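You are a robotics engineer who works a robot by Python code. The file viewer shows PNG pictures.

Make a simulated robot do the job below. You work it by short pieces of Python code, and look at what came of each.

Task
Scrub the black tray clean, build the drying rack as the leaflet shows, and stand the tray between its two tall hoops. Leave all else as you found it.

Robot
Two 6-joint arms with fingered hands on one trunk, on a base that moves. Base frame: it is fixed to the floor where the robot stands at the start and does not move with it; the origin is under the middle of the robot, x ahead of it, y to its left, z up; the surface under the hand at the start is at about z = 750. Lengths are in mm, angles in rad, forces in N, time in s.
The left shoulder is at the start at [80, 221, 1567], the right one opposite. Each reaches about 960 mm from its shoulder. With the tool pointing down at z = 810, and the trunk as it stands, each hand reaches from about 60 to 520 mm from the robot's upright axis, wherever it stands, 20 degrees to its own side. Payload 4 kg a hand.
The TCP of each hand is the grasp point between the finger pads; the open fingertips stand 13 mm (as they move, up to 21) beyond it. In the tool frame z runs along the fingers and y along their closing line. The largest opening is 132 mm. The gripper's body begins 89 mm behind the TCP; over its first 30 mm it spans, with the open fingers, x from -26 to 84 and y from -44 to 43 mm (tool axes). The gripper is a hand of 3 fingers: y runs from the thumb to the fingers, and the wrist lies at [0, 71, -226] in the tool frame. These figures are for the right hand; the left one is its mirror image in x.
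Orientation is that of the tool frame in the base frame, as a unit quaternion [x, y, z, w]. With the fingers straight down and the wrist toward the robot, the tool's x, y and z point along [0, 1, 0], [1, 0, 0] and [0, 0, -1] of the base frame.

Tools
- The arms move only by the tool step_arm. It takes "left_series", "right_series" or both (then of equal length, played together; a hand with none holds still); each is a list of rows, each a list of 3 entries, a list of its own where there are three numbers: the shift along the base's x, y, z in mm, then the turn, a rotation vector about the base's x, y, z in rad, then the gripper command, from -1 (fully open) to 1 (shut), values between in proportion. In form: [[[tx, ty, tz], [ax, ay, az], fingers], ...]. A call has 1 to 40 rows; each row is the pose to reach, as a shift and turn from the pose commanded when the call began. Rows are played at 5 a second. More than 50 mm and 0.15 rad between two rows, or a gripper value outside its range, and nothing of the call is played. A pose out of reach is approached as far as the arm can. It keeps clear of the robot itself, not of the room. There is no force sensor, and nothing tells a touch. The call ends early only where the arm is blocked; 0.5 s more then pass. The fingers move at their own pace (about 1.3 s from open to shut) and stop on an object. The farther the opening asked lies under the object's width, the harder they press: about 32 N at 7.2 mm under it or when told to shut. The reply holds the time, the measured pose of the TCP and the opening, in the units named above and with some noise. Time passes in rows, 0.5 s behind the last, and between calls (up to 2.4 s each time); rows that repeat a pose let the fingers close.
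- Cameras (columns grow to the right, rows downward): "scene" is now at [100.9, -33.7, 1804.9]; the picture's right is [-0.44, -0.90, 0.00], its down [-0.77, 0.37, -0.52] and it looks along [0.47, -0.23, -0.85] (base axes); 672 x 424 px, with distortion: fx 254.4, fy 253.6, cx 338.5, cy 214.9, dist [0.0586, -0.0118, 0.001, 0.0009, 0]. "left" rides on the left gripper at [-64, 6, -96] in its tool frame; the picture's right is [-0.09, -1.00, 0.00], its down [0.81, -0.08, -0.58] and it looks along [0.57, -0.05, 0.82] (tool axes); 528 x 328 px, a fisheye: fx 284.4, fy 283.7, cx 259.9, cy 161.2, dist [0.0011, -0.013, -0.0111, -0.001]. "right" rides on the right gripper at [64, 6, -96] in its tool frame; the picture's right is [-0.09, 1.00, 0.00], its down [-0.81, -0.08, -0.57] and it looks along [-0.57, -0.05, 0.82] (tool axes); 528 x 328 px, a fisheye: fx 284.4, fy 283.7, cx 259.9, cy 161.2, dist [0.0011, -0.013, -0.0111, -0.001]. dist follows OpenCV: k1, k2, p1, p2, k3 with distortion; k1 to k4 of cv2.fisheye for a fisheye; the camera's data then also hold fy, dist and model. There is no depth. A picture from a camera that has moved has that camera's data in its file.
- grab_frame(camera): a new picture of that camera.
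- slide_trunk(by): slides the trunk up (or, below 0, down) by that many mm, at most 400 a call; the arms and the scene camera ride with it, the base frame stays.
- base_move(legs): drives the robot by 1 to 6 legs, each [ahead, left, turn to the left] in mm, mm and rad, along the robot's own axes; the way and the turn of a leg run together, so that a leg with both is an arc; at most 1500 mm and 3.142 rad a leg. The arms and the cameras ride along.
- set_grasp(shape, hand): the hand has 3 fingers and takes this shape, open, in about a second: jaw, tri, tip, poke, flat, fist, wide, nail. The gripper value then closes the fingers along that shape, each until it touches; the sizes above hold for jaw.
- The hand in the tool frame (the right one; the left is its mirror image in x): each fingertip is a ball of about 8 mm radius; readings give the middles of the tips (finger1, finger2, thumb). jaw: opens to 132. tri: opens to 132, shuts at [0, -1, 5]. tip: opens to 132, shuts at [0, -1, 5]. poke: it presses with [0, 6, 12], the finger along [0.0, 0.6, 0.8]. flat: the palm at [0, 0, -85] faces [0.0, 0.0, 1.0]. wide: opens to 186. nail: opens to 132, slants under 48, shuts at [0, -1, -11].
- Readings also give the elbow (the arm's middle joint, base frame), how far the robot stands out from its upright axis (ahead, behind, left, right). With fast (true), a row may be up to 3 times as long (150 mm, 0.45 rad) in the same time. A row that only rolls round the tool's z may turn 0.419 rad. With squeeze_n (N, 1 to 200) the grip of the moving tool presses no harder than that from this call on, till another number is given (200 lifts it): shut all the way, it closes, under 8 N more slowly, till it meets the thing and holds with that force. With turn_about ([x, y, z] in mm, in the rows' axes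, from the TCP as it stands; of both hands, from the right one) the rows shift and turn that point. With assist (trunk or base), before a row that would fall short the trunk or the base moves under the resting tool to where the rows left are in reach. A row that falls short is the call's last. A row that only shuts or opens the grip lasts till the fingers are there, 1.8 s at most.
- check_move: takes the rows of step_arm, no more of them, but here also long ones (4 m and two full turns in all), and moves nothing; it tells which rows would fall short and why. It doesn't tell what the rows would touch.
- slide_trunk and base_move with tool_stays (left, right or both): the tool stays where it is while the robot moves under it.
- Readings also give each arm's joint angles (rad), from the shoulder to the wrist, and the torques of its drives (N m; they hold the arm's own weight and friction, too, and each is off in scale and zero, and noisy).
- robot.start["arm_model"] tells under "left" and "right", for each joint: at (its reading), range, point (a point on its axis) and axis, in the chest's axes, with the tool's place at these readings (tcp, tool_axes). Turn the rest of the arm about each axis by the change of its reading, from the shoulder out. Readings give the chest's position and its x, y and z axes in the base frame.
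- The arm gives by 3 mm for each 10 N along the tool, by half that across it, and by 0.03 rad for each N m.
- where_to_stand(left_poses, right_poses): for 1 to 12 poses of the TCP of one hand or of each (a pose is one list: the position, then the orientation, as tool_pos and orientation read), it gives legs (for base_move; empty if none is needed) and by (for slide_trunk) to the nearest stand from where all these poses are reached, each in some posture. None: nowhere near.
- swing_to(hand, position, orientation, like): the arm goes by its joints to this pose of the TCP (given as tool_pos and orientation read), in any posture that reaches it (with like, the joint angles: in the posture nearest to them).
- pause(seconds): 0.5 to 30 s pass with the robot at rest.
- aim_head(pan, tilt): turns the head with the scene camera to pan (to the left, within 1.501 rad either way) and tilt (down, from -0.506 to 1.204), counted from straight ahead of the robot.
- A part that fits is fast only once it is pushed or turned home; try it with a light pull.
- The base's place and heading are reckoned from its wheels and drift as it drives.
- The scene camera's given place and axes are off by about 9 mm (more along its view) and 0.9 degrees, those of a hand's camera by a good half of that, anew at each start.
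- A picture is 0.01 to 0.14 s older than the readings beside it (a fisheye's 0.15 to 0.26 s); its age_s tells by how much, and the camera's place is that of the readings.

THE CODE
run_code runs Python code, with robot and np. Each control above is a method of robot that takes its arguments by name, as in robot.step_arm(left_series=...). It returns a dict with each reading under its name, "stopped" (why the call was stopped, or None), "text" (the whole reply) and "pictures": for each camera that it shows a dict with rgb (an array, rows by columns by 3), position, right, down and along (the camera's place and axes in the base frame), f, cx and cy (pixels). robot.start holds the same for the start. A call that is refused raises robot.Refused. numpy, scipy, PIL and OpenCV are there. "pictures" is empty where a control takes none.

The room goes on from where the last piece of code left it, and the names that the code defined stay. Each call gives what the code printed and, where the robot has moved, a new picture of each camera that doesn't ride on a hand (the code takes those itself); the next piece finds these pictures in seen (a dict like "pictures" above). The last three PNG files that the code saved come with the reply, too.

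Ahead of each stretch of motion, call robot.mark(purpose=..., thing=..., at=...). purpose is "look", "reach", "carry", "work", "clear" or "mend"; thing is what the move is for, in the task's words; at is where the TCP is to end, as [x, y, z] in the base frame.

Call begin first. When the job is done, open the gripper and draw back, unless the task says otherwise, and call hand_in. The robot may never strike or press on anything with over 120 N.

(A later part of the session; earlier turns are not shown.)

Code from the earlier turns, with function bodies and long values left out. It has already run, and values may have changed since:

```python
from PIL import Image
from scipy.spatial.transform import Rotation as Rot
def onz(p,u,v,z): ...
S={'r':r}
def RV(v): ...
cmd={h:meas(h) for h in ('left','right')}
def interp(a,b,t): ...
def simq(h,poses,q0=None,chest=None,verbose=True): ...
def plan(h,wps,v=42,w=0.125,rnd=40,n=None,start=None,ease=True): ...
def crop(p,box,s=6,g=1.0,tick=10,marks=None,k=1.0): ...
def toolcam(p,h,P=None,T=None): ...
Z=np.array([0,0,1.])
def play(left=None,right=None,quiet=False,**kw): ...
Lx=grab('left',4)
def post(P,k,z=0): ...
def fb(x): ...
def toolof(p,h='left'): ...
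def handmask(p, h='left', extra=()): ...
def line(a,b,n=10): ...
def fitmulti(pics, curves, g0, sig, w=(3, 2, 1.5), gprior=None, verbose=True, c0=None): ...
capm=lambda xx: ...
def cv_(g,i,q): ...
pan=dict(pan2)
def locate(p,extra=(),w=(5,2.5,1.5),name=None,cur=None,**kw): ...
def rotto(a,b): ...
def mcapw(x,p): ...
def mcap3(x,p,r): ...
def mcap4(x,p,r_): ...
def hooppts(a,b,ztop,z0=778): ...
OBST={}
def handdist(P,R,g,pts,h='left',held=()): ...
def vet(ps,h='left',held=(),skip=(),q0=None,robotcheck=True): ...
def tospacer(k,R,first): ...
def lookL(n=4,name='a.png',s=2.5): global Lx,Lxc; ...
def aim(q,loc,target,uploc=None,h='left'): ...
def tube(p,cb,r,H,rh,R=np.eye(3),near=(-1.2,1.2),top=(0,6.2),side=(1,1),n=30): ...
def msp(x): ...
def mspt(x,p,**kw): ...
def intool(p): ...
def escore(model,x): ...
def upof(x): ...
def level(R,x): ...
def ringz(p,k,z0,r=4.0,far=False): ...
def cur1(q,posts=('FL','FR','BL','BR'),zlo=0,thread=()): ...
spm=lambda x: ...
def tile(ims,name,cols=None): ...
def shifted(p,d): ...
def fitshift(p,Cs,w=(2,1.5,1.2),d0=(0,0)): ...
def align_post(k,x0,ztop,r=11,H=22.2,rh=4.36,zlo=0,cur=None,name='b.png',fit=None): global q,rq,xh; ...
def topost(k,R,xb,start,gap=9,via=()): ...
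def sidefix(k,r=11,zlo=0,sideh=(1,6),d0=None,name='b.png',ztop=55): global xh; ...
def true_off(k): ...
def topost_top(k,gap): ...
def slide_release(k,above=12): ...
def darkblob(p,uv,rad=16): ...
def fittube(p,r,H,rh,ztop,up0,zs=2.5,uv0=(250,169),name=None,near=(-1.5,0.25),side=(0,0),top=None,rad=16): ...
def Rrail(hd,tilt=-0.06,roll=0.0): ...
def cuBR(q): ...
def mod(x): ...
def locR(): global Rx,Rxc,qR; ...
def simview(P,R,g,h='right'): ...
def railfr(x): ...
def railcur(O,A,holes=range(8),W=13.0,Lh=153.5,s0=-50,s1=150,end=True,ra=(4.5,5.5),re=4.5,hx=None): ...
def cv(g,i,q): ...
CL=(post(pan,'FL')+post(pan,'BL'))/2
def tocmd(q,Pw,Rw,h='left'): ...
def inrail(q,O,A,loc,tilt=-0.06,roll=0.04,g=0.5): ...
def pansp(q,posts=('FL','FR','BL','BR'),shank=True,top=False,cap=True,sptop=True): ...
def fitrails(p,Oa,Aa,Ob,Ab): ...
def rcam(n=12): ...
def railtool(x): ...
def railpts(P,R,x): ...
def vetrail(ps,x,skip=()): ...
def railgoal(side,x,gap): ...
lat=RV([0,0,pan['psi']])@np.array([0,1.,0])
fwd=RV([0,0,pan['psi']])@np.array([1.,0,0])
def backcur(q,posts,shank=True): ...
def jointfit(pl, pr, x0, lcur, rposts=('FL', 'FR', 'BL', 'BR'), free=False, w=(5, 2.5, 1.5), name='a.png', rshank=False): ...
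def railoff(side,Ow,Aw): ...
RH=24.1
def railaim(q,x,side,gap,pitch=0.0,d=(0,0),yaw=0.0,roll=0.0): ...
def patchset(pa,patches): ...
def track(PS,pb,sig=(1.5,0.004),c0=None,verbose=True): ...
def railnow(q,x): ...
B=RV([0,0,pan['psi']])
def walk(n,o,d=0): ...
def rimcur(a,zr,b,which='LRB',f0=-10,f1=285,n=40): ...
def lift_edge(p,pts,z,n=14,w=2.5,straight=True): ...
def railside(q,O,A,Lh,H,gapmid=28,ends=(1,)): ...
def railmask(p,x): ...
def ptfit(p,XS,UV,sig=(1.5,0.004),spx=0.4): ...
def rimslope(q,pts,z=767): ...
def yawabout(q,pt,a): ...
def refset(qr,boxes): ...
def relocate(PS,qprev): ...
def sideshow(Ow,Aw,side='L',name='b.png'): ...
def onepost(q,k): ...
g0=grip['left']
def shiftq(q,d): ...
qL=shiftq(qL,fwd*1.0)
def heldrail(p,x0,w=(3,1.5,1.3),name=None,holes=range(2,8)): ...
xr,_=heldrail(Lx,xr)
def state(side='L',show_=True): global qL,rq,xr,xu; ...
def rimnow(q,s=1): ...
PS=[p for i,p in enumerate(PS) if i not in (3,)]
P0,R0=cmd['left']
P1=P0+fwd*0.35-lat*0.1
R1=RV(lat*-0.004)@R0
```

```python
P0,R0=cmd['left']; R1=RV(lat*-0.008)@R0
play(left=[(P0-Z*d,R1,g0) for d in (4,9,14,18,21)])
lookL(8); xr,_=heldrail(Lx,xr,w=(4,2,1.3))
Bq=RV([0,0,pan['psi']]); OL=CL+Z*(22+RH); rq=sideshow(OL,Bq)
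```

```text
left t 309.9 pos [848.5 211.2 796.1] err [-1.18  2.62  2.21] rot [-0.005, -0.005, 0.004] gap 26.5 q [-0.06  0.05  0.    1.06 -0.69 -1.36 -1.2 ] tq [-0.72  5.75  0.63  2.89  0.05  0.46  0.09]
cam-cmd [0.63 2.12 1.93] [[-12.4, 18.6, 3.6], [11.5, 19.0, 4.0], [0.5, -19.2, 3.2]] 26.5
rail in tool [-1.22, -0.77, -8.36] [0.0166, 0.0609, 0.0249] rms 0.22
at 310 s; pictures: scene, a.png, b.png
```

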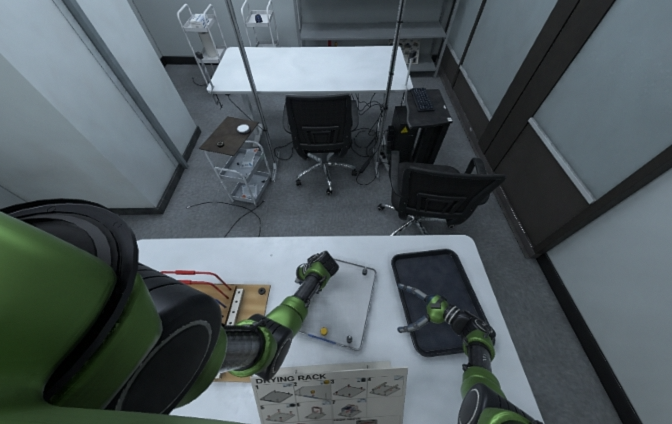

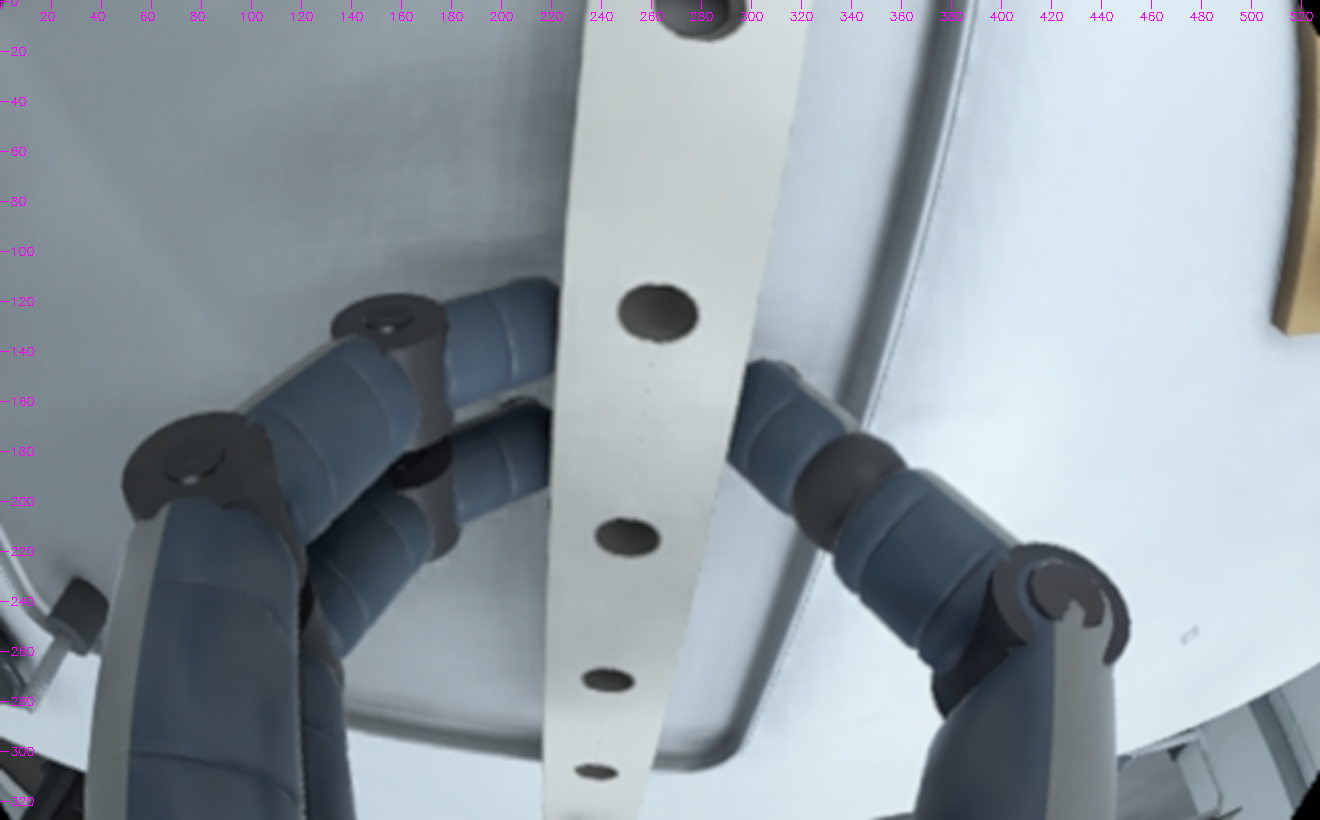

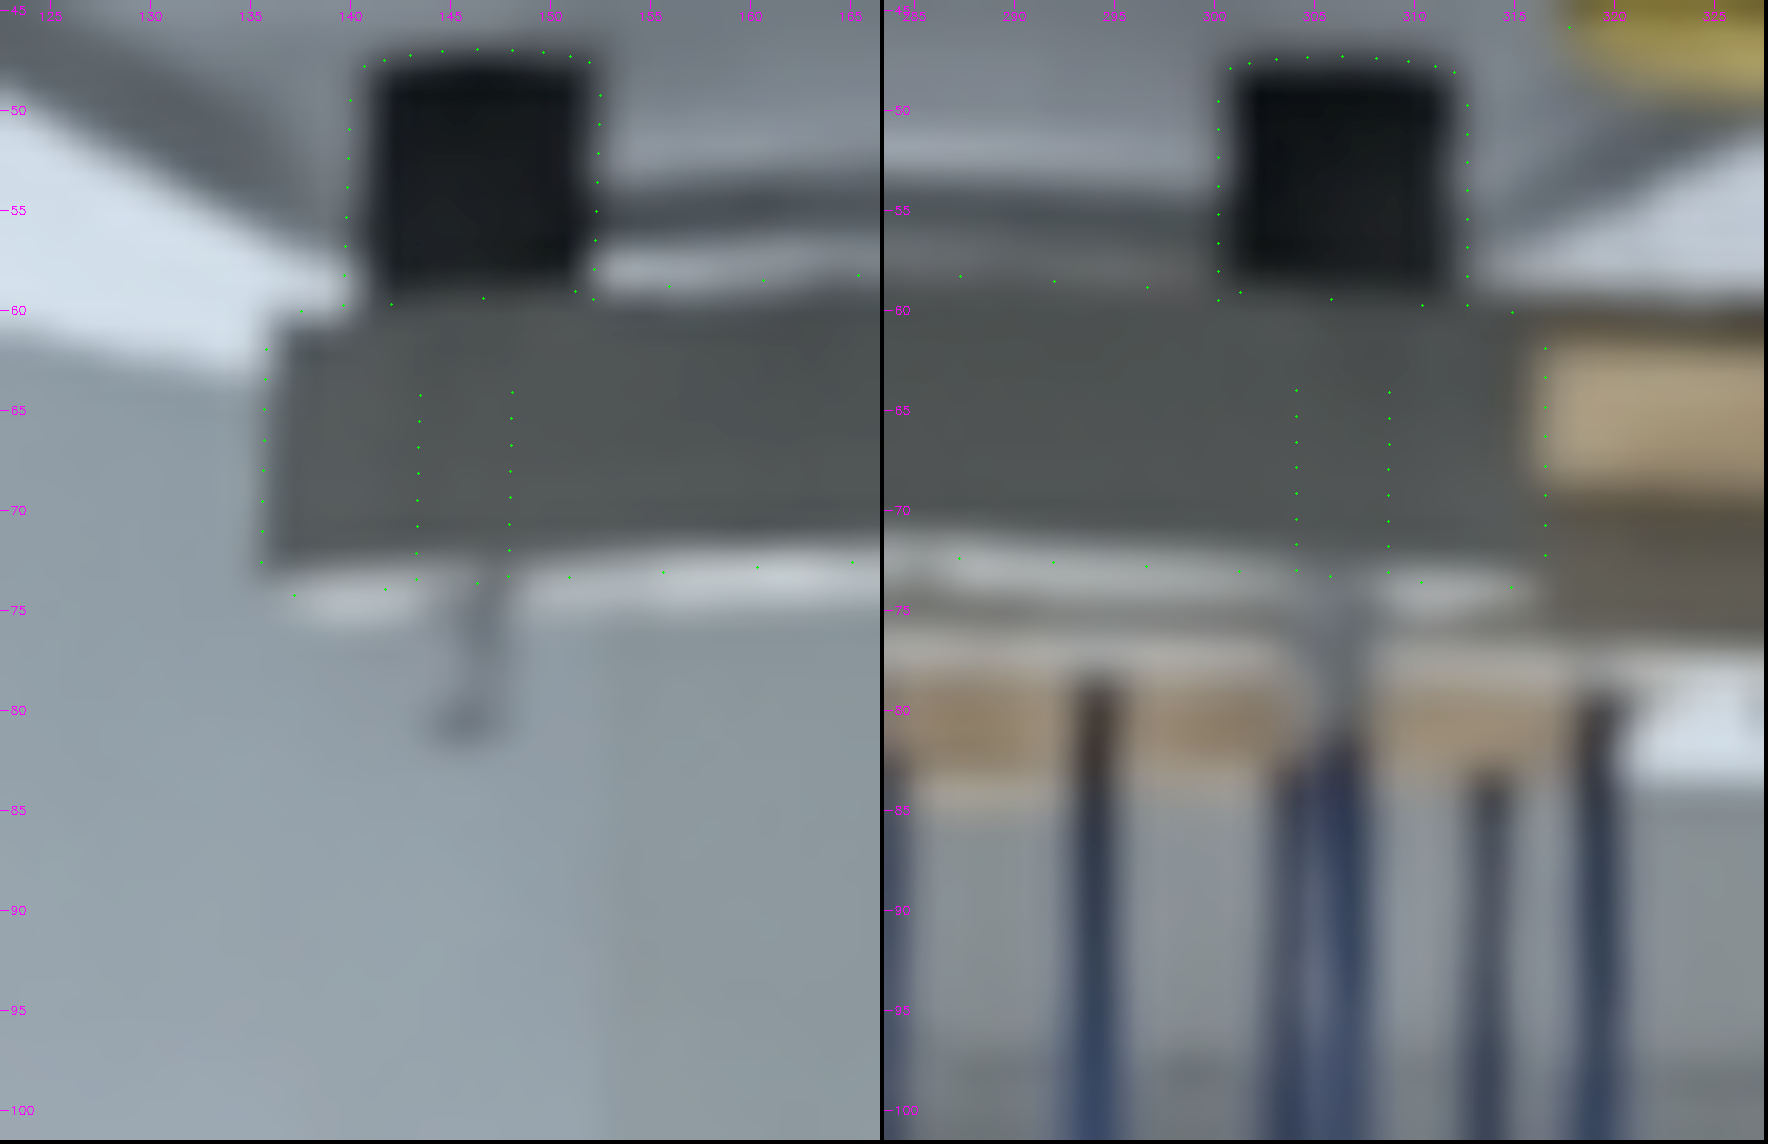

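```python
O,A=railtool(xr); Rw=B@A.T; Pw=OL-Rw@O; qseat=toolcam(Lx,'left',Pw,Rw); print('true tool - cmd',Pw-cmd['left'][0],Rot.from_matrix(Rw@cmd['left'][1].T).as_rotvec()); rimnow(qseat)
OBST['railL']=np.vstack([line(post(pan,'FL',z)-fwd*14+lat*l,post(pan,'BL',z)+fwd*14+lat*l,40) for z in (26,42) for l in (-9,9)])
O2=np.array([676.4,494.0,784.3]); A2=RV([0,0,0.047])
def thumbat(O,A,loc,tilt,roll,g):
    R=A@Rrail(0,tilt,roll); y=9.6+33*(1-g); return O+A@np.array(loc,float)-R@np.array([0,-y,4.0]),R,g
P0,R0=cmd['left']; offs=np.array([-1,-2,1.5])
for roll in (0.3,0.4):
    Pp,Rp,gp=thumbat(O2,A2,(-6,15,24),-0.05,roll,0.52); Pp=Pp+offs
    ps=[(P0+Z*2,R0,0.6),(P0+Z*3,R0,0.48)]+plan('left',[(P0+Z*50,R0),(np.array([790,380,845.]),Rrail(0,-0.05,0.1)),(Pp+np.array([8,-12,18]),Rp),(Pp,Rp,gp)],start=(P0+Z*3,R0,0.48))
    print(roll,vet(ps,skip=('railL',)))
    pe=[(thumbat(O2,A2,(-6,20.8,3),-0.05,roll,0.52))]; vet(pe,robotcheck=False,q0=simq('left',ps,verbose=False)[-1])
```

```text
true tool - cmd [1.07 0.14 2.21] [-0.02  0.    0.  ]
  rim [147.71 147.82 147.67 147.81 147.68 147.71] slope -0.0003
left rows 13 worst err 0.0 max jump 0.15 end [ 0.79 -0.31  0.    1.33 -1.22 -0.95 -1.32] min [-0.07 -0.33  0.    1.04 -1.22 -1.48 -1.45] max [ 0.79  0.06  0.    1.45 -0.68 -0.95 -1.19]
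  leaf 34 arms 231 {'hoop0': (13, 12), 'hoop1': (10, 12)} every row is in reach
0.3 True
left rows 1 worst err 0.0 max jump 0.13 end [ 0.83 -0.26  0.    1.21 -1.29 -0.9  -1.25] min [ 0.83 -0.26  0.    1.21 -1.29 -0.9  -1.25] max [ 0.83 -0.26  0.    1.21 -1.29 -0.9  -1.25]
  leaf 28 arms 299 {'hoop0': (9, 0), 'hoop1': (3, 0), 'hoop2': (30, 0)} 
left rows 13 worst err 0.0 max jump 0.15 end [ 0.71 -0.3   0.    1.26 -1.34 -1.03 -1.16] min [-0.07 -0.32  0.    1.04 -1.34 -1.48 -1.44] max [ 0.71  0.06  0.    1.44 -0.68 -1.03 -1.16]
  leaf 25 arms 231 {'hoop0': (15, 12), 'hoop1': (12, 12)} every row is in reach
0.4 True
left rows 1 worst err 0.0 max jump 0.13 end [ 0.74 -0.24  0.    1.13 -1.4  -0.99 -1.08] min [ 0.74 -0.24  0.    1.13 -1.4  -0.99 -1.08] max [ 0.74 -0.24  0.    1.13 -1.4  -0.99 -1.08]
  leaf 21 arms 303 {'hoop0': (10, 0), 'hoop1': (5, 0)}
at 310 s; pictures: scene
```

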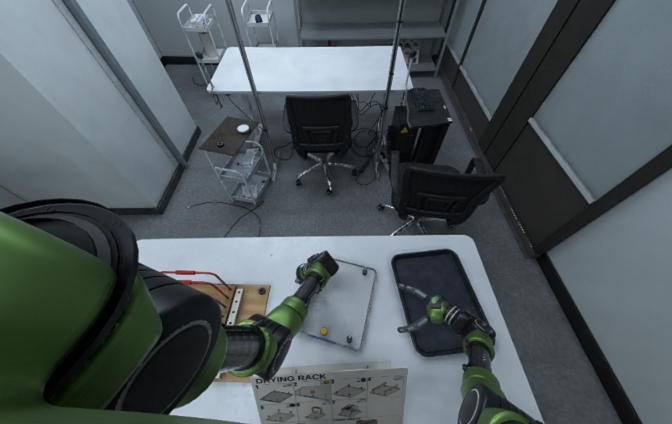

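```python
Pp,Rp,gp=thumbat(O2,A2,(-9,15,24),-0.08,0.32,0.52); Pp=Pp+offs
ps=[(P0+Z*2,R0,0.6),(P0+Z*3,R0,0.48)]+plan('left',[(P0+Z*50,R0),(np.array([790,380,845.]),Rrail(0,-0.06,0.1)),(Pp+np.array([8,-12,18]),Rp),(Pp,Rp,gp)],start=(P0+Z*3,R0,0.48))
if vet(ps,skip=('railL',)):
    robot.mark(purpose='clear',thing='first white rail',at=[float(v) for v in P0+Z*50]); play(left=ps[:2],quiet=True)
    robot.mark(purpose='reach',thing='second white rail',at=[float(v) for v in Pp-Z*22]); play(left=ps[2:])
    lookL(8,s=3.5); rq=rcam(); Image.fromarray(crop(rq,(60,0,400,140),5.8,.75,20)).save('b.png')
```

```text
left rows 13 worst err 0.0 max jump 0.15 end [ 0.77 -0.3   0.    1.31 -1.24 -0.99 -1.31] min [-0.07 -0.32  0.    1.04 -1.24 -1.48 -1.45] max [ 0.77  0.06  0.    1.44 -0.68 -0.99 -1.19]
  leaf 33 arms 231 {'hoop0': (12, 12), 'hoop1': (11, 12)} every row is in reach
left t 313.8 pos [666.7 483.2 803.8] err [-0.52  2.   -1.78] rot [-0.002, -0.008, -0.006] gap 26.5 q [ 0.79 -0.31  0.    1.31 -1.25 -0.96 -1.31] tq [-0.11  1.14  0.59  3.98 -0.8  -0.21 -0.04]
cam-cmd [ 1.34  2.06 -2.1 ] [[-11.6, 18.0, 3.9], [12.4, 16.7, 3.8], [-0.2, -17.1, 1.2]] 26.5
at 314 s; pictures: scene, a.png, b.png
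```

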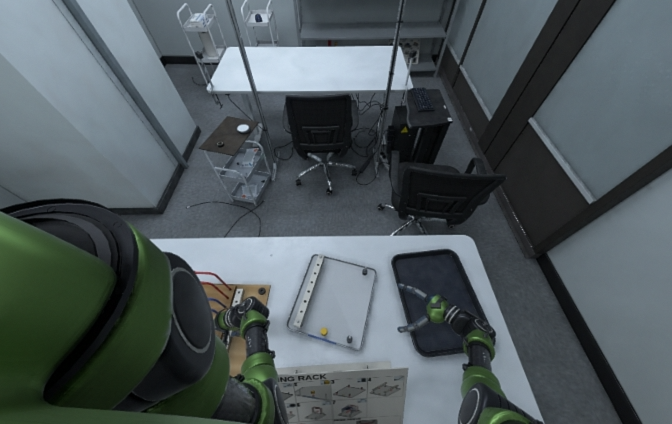

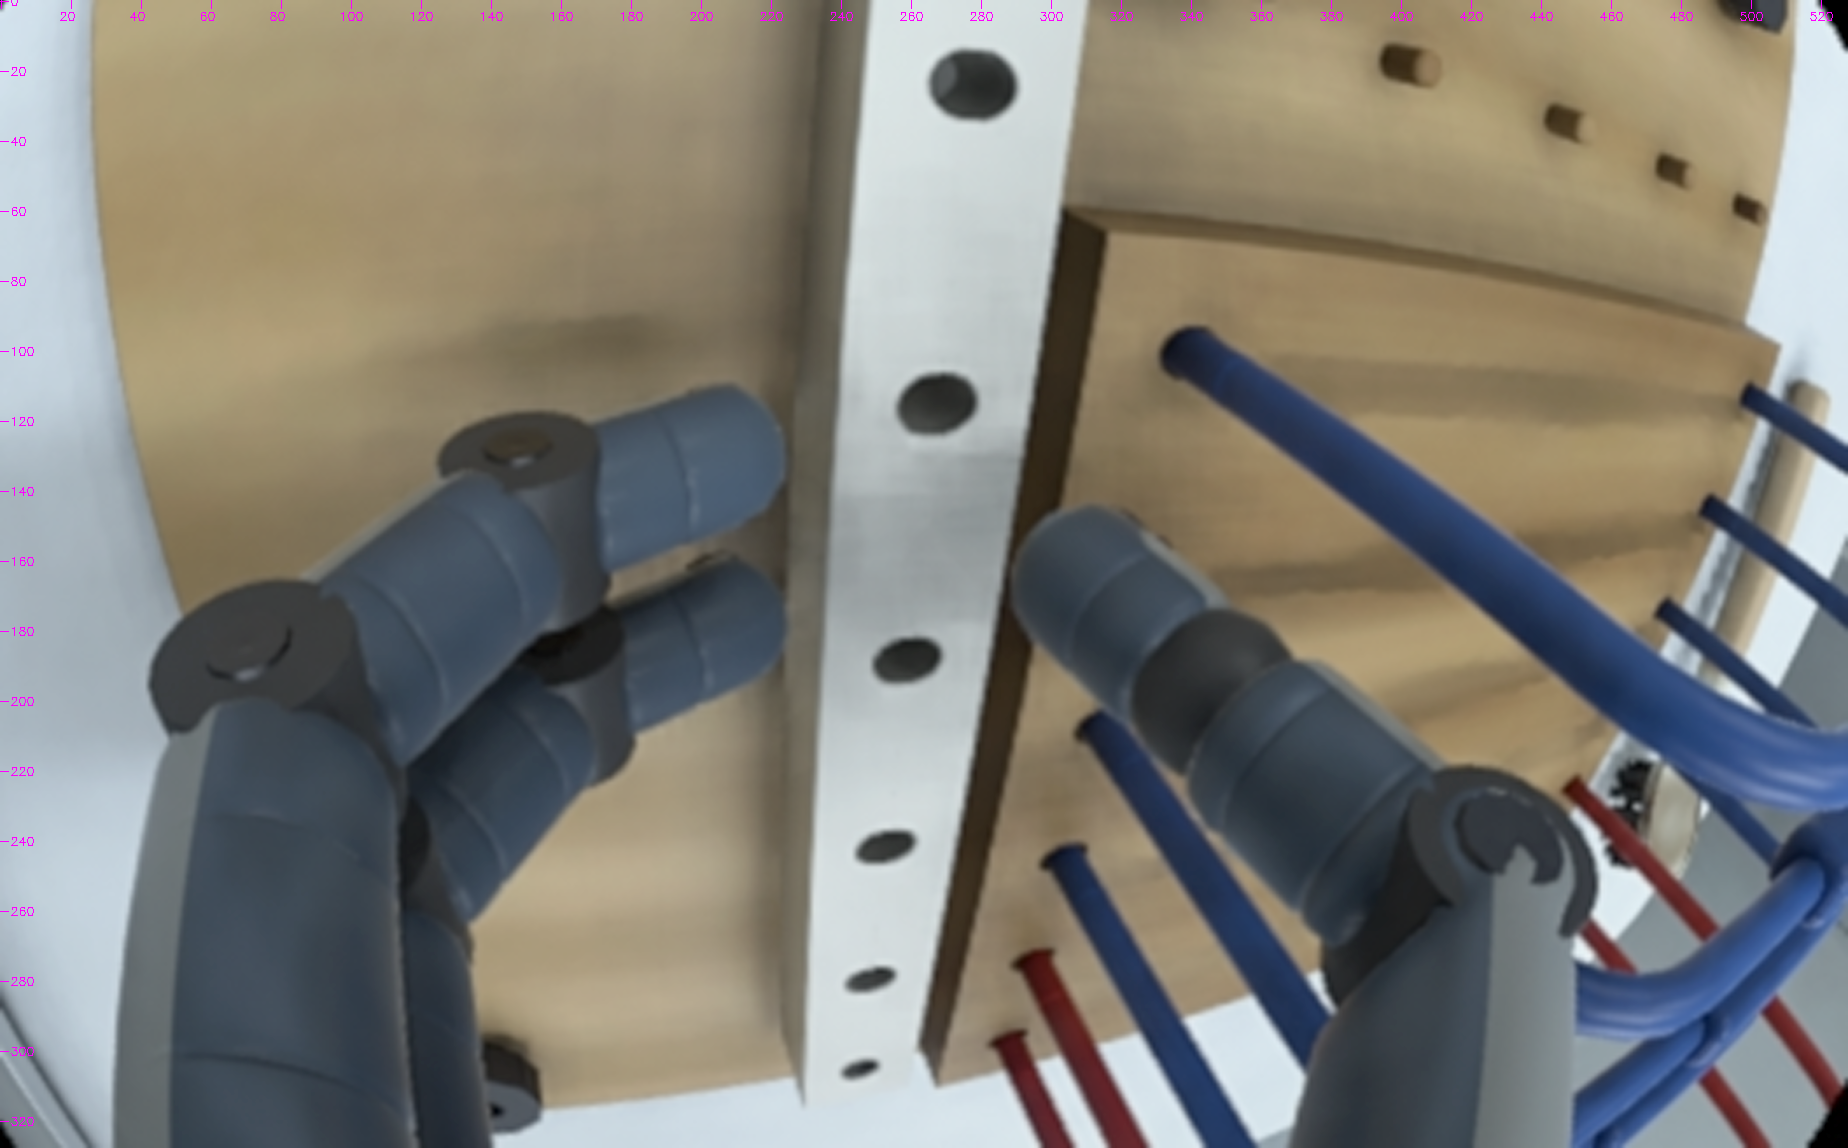

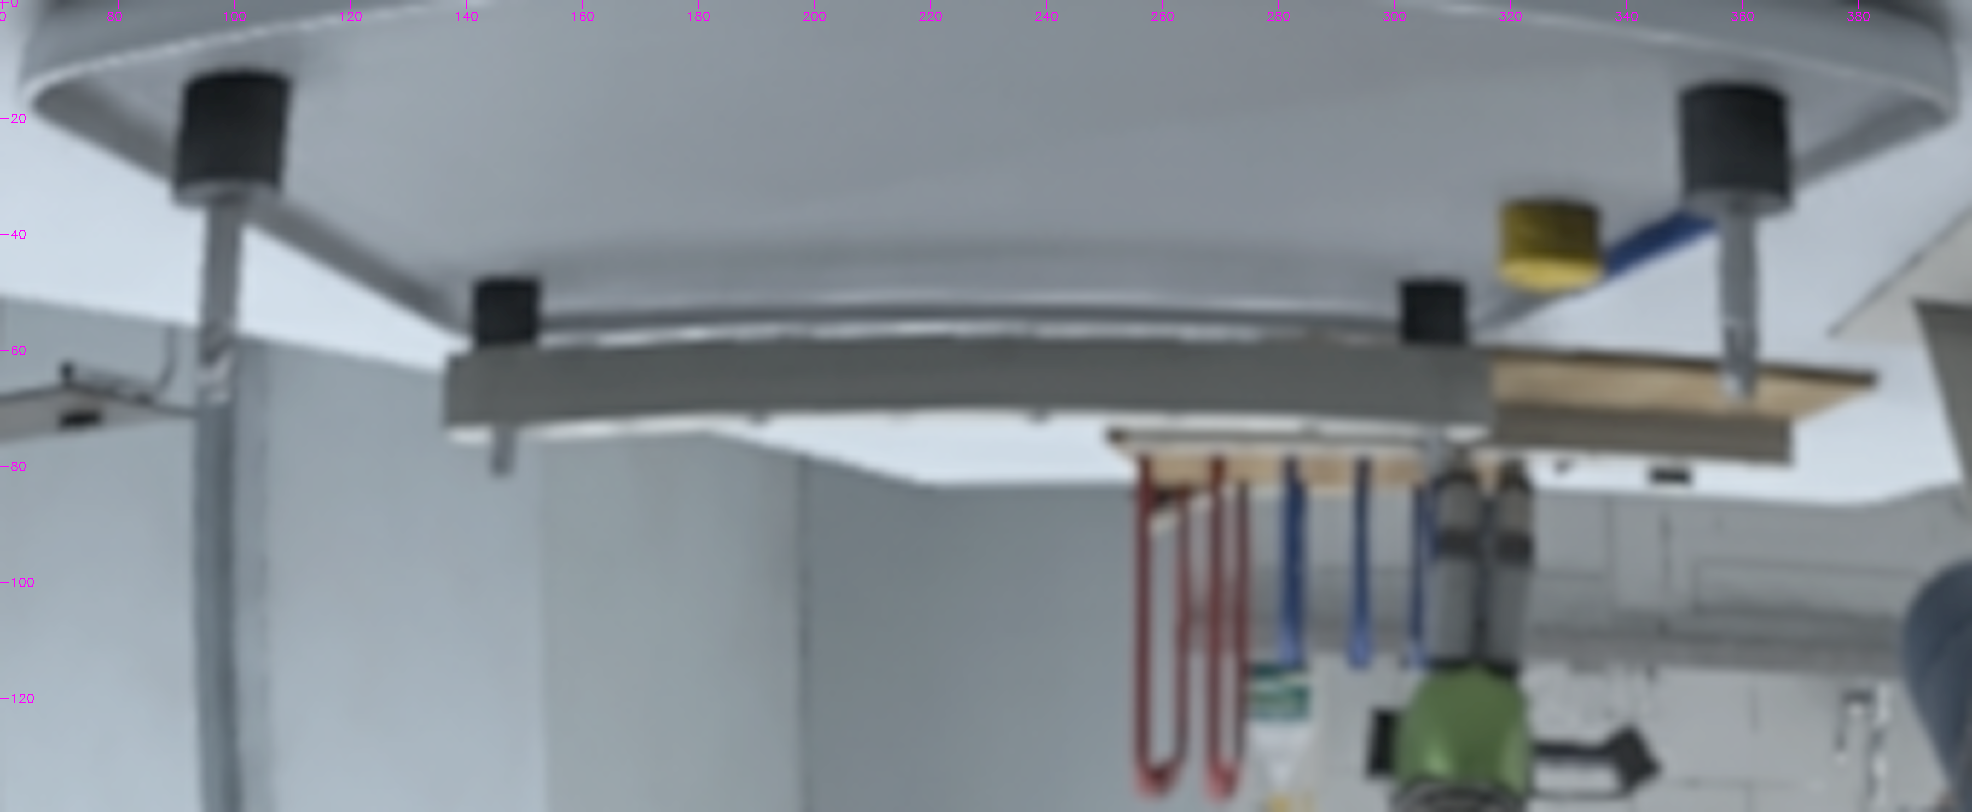

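```python
r=robot.grab_frame(camera='left'); print(r['text'][:1500]); print([round(p[2],3) for p in ps])
lookL(8,name=None)
def fitrail1(p,Oa,ha,holes=range(2,8),w=(9,5,2,1.5)):
    def cv(g,i,q): return railcur(*railfr([g[0],g[1],g[2],g[3],0,0]),holes=holes,W=12.95,end=False,ra=(4.2,5.25),re=4.2,s0=-60,s1=145)
    g,cc,v=fitmulti([(p,np.zeros(p['rgb'].shape[:2],bool))],cv,[*Oa,ha],(0.01,0.004),w=w); print(np.round(g,3).tolist(),np.round(cc[0][3:],4))
    q=v[0][0]; return q,v[0][1],*railfr([g[0],g[1],g[2],g[3],0,0])
qL,mk,O2,A2=fitrail1(Lxc,O2,0.047)
P_,T_t=toolof(qL); print('tool in rail frame',A2.T@(P_-O2)); print([A2.T@(P_+T_t@np.array(t)-O2) for t in S['r']['left_fingertips']])
for z in (-4,-2): print('block corner',A2.T@(onz(qL,316,66,O2[2]+z)-O2),'far',A2.T@(onz(qL,267.5,310,O2[2]+z)-O2),'leg',A2.T@(onz(qL,340,100.5,O2[2]+z)-O2),A2.T@(onz(qL,313.5,209,O2[2]+z)-O2))
print('block foot',A2.T@(onz(qL,303,58.5,O2[2]-24)-O2))
Image.fromarray(crop(Lx,(100,0,420,328),4,.9,20,marks=mk)).save('a.png'); Lhoops=qL
```

```text
taken
[0.6, 0.48, np.float64(0.48), np.float64(0.48), np.float64(0.48), np.float64(0.48), np.float64(0.48), np.float64(0.48), np.float64(0.48), np.float64(0.48), np.float64(0.481), np.float64(0.496), np.float64(0.52)]
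cam-cmd [ 1.34  2.06 -2.1 ] [[-11.6, 18.0, 3.9], [12.4, 16.7, 3.8], [-0.2, -17.1, 1.2]] 26.5
rms 0.38 n [180]
[676.087, 494.411, 784.92, 0.045] [-0.   -0.01  0.  ]
tool in rail frame [ -7.5  -10.92  18.85]
[array([-19.33, -27.07,  10.3 ]), array([  4.61, -25.32,   9.21]), array([-7.79,  5.69, 23.07])]
block corner [-42.34  22.56  -4.  ] far [163.87  23.26  -4.  ] leg [-25.56  39.77  -4.  ] [45.04 39.51 -4.  ]
block corner [-42.76  21.37  -2.  ] far [159.77  22.06  -2.  ] leg [-26.28  38.27  -2.  ] [43.06 38.02 -2.  ]
block foot [-41.72  25.97 -24.  ]
at 314 s; pictures: a.png
```

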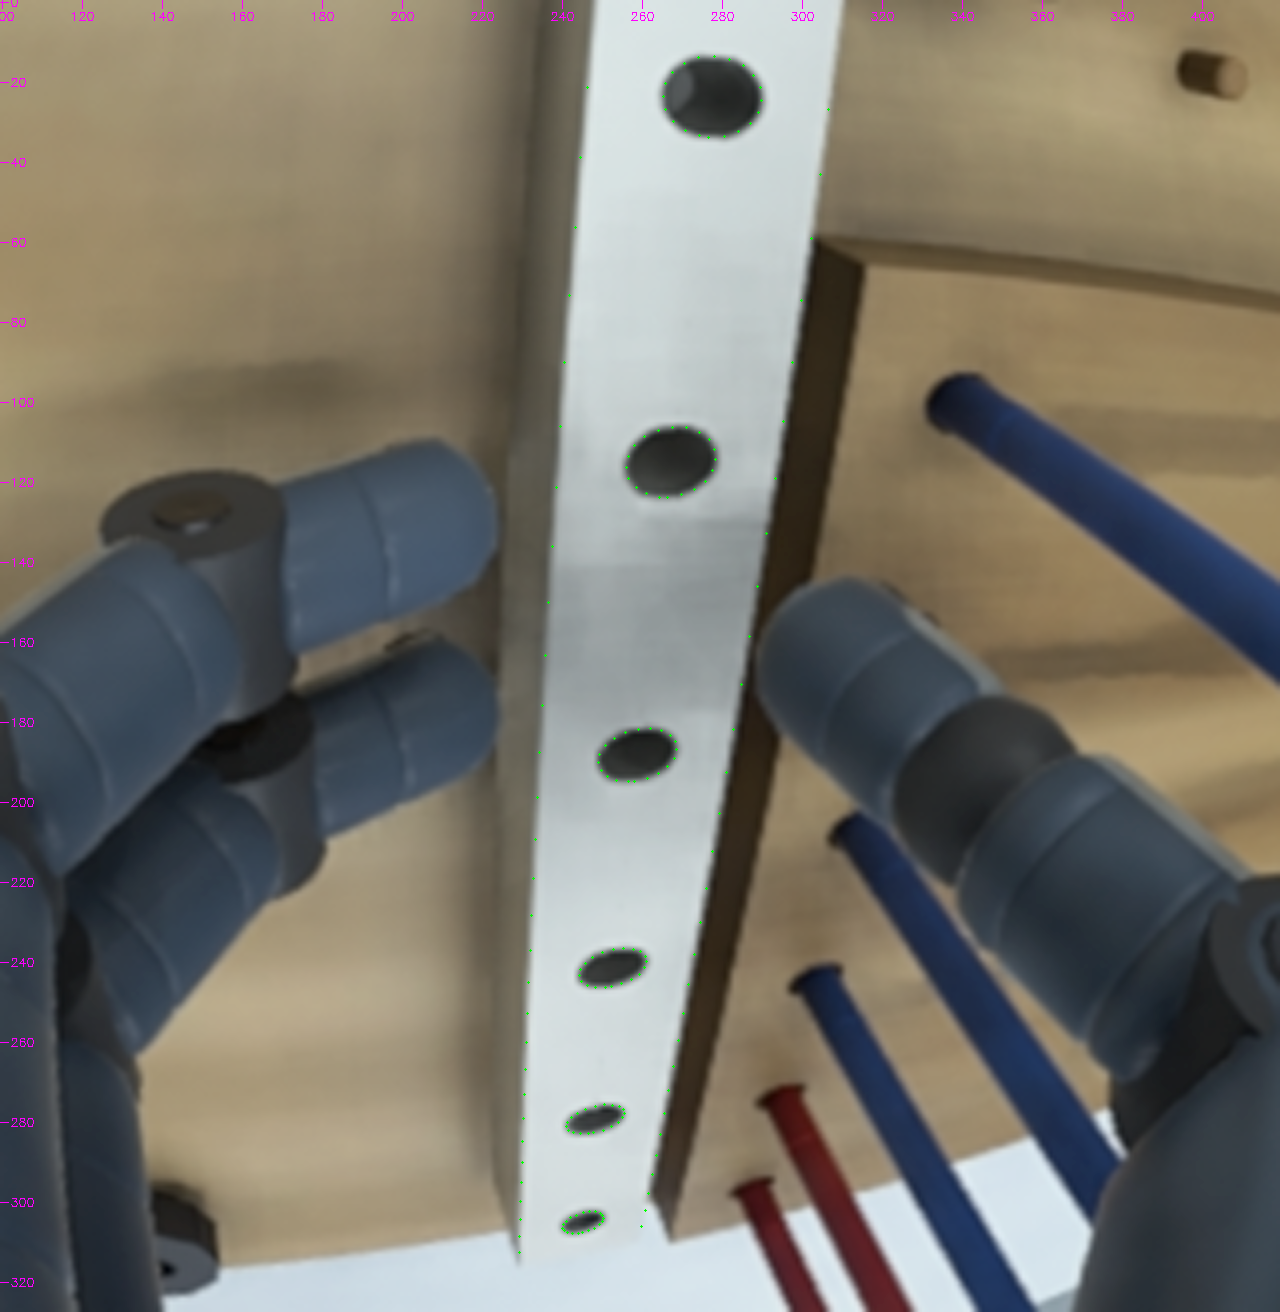

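```python
def thumbcmd(q,O,A,loc,tilt,roll,g,tip=None):
    R=A@Rrail(0,tilt,roll); tip=np.array([0,-(9.6+33*(1-g)),4.0]) if tip is None else np.array(tip)
    return (*tocmd(q,O+A@np.array(loc,float)-R@tip,R),g)
qL['cmd']=Lxc['cmd']
ps=plan('left',[thumbcmd(qL,O2,A2,(-8,19.5,12),-0.08,0.30,0.44)],v=8); ps=[(p,R,0.44) for p,R,g in ps]
if vet(ps):
    play(left=ps); lookL(8,name=None); qL,mk,O2,A2=fitrail1(Lxc,O2,0.045,w=(6,3,1.5)); qL['cmd']=Lxc['cmd']
    P_,T_t=toolof(qL); print([A2.T@(P_+T_t@np.array(t)-O2) for t in S['r']['left_fingertips']])
    Image.fromarray(crop(Lx,(0,0,528,328),3,.9,20,marks=mk)).save('a.png')
```

```text
left rows 3 worst err 0.0 max jump 0.03 end [ 0.79 -0.28  0.    1.26 -1.24 -0.97 -1.31] min [ 0.77 -0.3   0.    1.26 -1.24 -0.98 -1.31] max [ 0.79 -0.28  0.    1.3  -1.24 -0.97 -1.31]
  leaf 32 arms 296 {'hoop0': (8, 2), 'hoop1': (8, 2)} every row is in reach
left t 314.8 pos [664.9 486.5 791.1] err [-2.03  2.89 -3.14] rot [-0.0, -0.004, 0.0] gap 35.7 q [ 0.81 -0.28  0.    1.26 -1.25 -0.95 -1.3 ] tq [-0.25  1.98  0.65  3.95 -0.77 -0.15 -0.05]
cam-cmd [ 1.41  1.79 -2.5 ] [[-12.2, 26.1, 5.2], [12.7, 25.9, 5.7], [-0.6, -27.4, 4.8]] 35.7
rms 0.35 n [179]
[676.919, 494.197, 784.034, 0.047] [-0.   -0.01  0.  ]
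[array([-20.77, -32.22,  -3.61]), array([  4.  , -31.19,  -5.94]), array([-9.38, 19.1 , 11.68])]
at 315 s; pictures: scene, a.png
```

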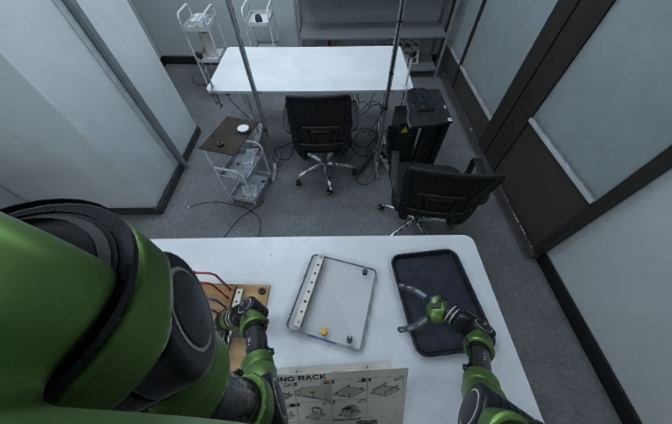

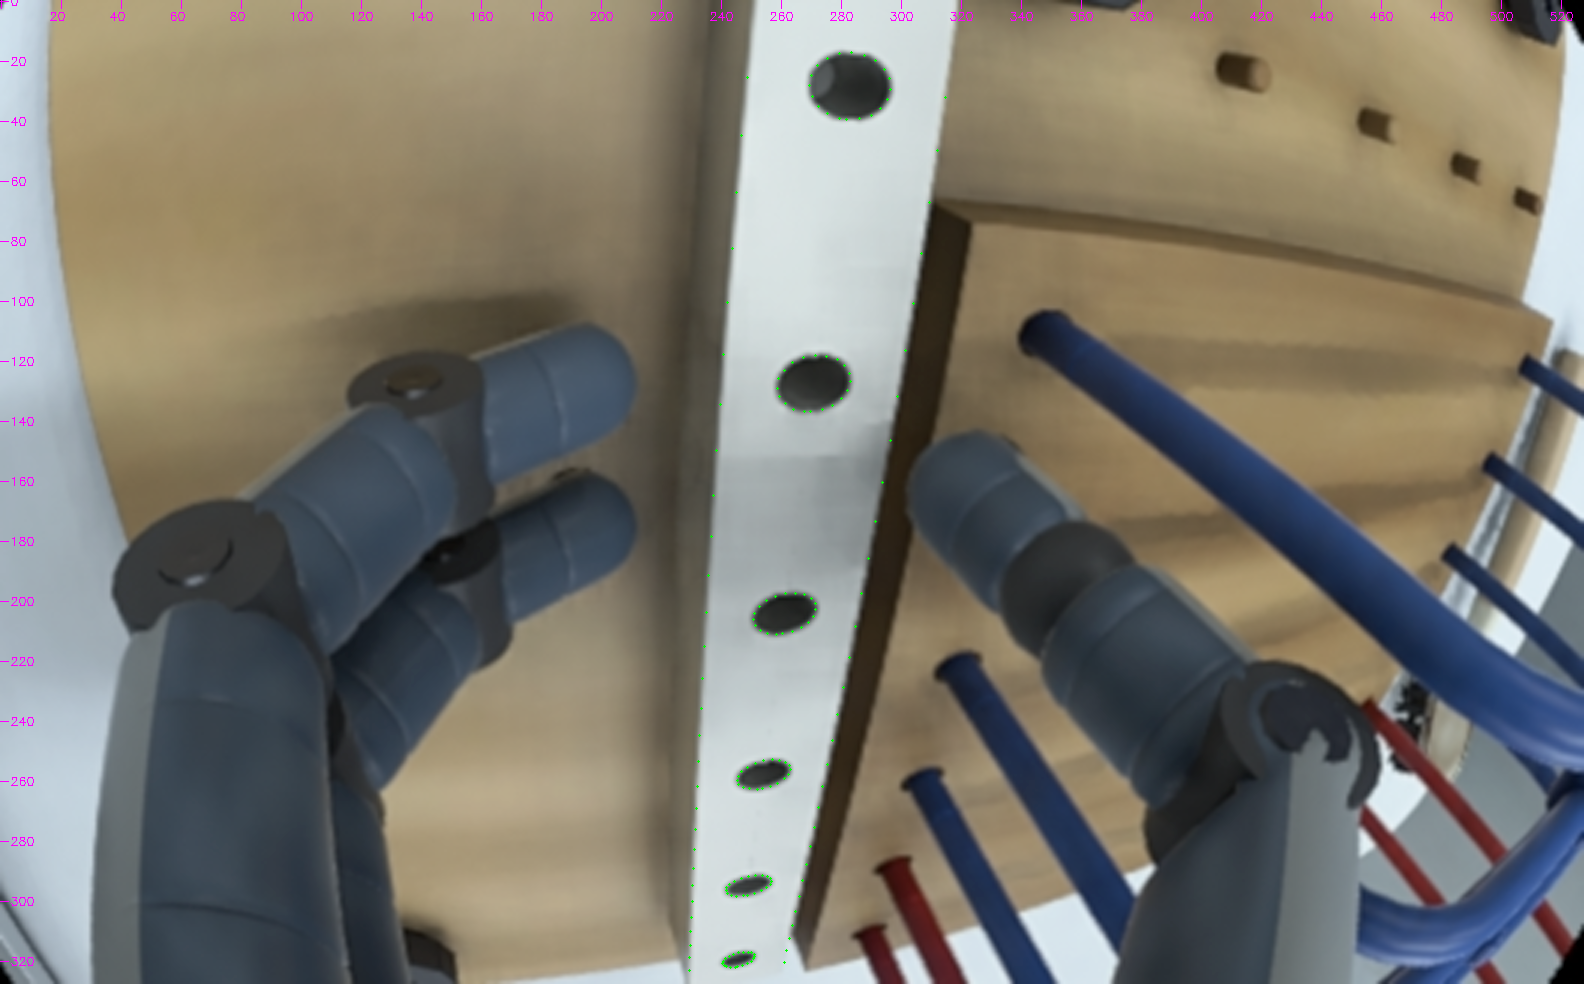

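```python
tip=(-0.3,-27.4,4.5)
steps=[((-8,20.4,7),.29),((-8,20.6,3),.28),((-8,16.5,1.5),.26),((-8,9,-0.5),.22),((-8,0,-4),.16),((-8,-9,-8),.09),((-8,-17,-10.5),.03),((-8,-20,-11),.01)]
ps=[thumbcmd(qL,O2,A2,l,-0.08+0.03*i/7,ro,0.44,tip) for i,(l,ro) in enumerate(steps)]
print([int(min(handdist(*p,OBST[k]) for k in ('hoop0','hoop1'))-4) for p in ps]); vet(ps)
robot.mark(purpose='work',thing='second white rail, slid clear of the hoops',at=[float(v) for v in ps[-1][0]])
play(left=ps); lookL(8,s=3)
xr,mk=heldrail(Lx,[8,-6,-7,0,0.05,0.02],w=(14,8,4,2,1.3))
Image.fromarray(crop(Lx,(0,0,528,328),3,.9,20,marks=mk)).save('a.png')
```

```text
[6, 6, 8, 13, 18, 23, 28, 30]
left rows 8 worst err 0.0 max jump 0.1 end [ 0.9  -0.29  0.    1.33 -0.86 -0.84 -1.65] min [ 0.8  -0.29  0.    1.23 -1.24 -0.95 -1.65] max [ 0.9  -0.26  0.    1.33 -0.86 -0.84 -1.31]
  leaf 31 arms 291 {'hoop0': (8, 1), 'hoop1': (6, 1), 'hoop2': (32, 1)} every row is in reach
left t 316.9 pos [667.9 445.5 778.8] err [-1.68  0.78 -0.54] rot [-0.001, -0.008, 0.005] gap 36.2 q [ 0.92 -0.3   0.    1.33 -0.86 -0.82 -1.66] tq [ 0.09  1.15  0.61  4.41 -0.34  0.12 -0.07]
cam-cmd [ 1.49  0.95 -1.89] [[-12.2, 26.1, 5.2], [12.7, 25.9, 5.7], [0.4, -27.7, 3.6]] 36.2
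rail in tool [9.41, -6.62, -7.45] [-0.1938, 0.0855, -0.0214] rms 0.49
at 317 s; pictures: scene, a.png
```

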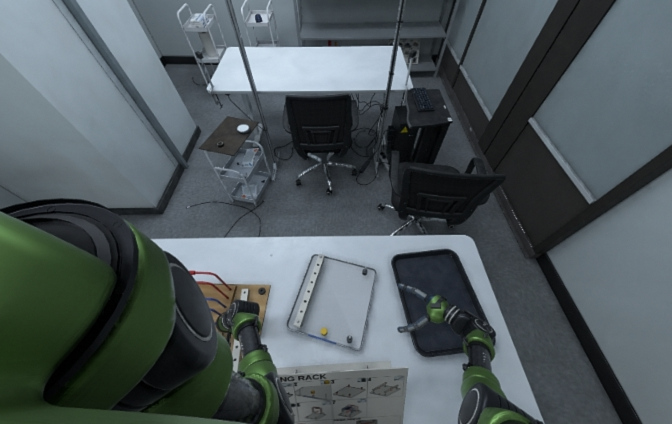

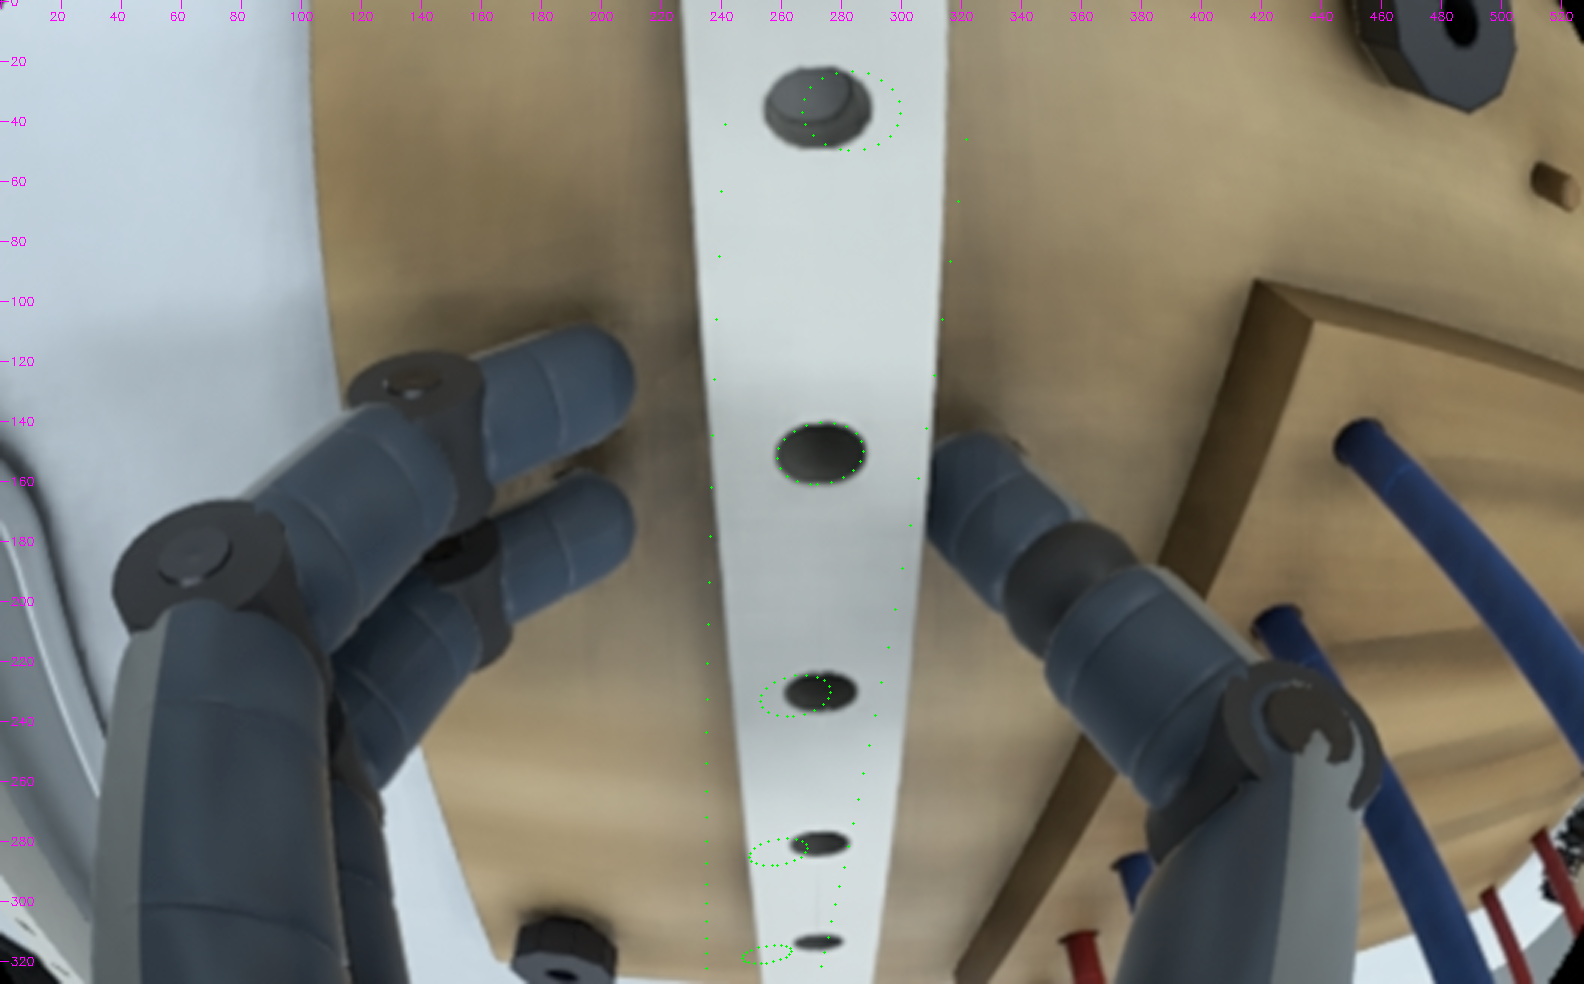

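```python
xr,mk=heldrail(Lx,[9.4,-7.5,-7.5,0,0.055,-0.11],w=(8,4,2,1.3))
Image.fromarray(crop(Lx,(150,0,400,328),3,.9,20,marks=mk)).save('b.png')
qL=dict(Lxc); P_,T_t=toolof(qL); O,A=railtool(xr); O2=P_+T_t@O; hd=np.arctan2((T_t@A)[1,0],(T_t@A)[0,0]); A2=RV([0,0,hd]); print(O2,hd)
Pg,Rg,_=inrail(qL,O2,A2,(0.8,0,-8.3),-0.05,-0.01); Rg=RV(Z*0.015)@Rg; P0,R0=cmd['left']
ps=[(P0+A2@[2,5,0],interp((P0,R0,0),(Pg,Rg,0),0.55)[1],0.44),(Pg,Rg,0.44),(Pg,Rg,0.6),(Pg,Rg,0.9),(Pg,Rg,0.9)]
if vet(ps) and abs(xr[3])<0.06:
    robot.mark(purpose='reach',thing='second white rail',at=[float(v) for v in Pg])
    play(left=ps,squeeze_n=18); lookL(8,name=None); xr,mk=heldrail(Lx,[-1,-0.3,-8.1,0,0.05,0.02],w=(8,4,2,1.3))
    Image.fromarray(crop(Lx,(0,0,528,328),2.5,.9,20,marks=mk)).save('a.png')
```

```text
rail in tool [8.85, -8.44, -7.68] [-0.0148, 0.0518, -0.12] rms 0.17
[679.9  454.45 784.76] 0.16771618644306635
left rows 5 worst err 0.0 max jump 0.06 end [ 0.91 -0.24  0.    1.29 -0.82 -0.93 -1.59] min [ 0.91 -0.27  0.    1.29 -0.84 -0.93 -1.63] max [ 0.92 -0.24  0.    1.32 -0.82 -0.88 -1.59]
  leaf 42 arms 294 {'hoop0': (26, 1), 'hoop1': (20, 1), 'hoop2': (33, 1)} every row is in reach
left t 318.8 pos [679.  452.8 777.3] err [-0.21 -0.83 -1.04] rot [0.001, -0.004, 0.0] gap 26.3 q [ 0.93 -0.24  0.    1.29 -0.82 -0.91 -1.6 ] tq [ 0.06  2.82  0.57  4.65 -0.53  0.05 -0.08]
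cam-cmd [ 1.32  0.94 -2.05] [[-11.2, 19.0, 3.2], [12.2, 18.7, 3.3], [0.3, -19.4, 3.1]] 26.3
rail in tool [-1.44, -0.33, -7.8] [0.0239, 0.0496, 0.0102] rms 0.15
at 319 s; pictures: scene, b.png, a.png
```

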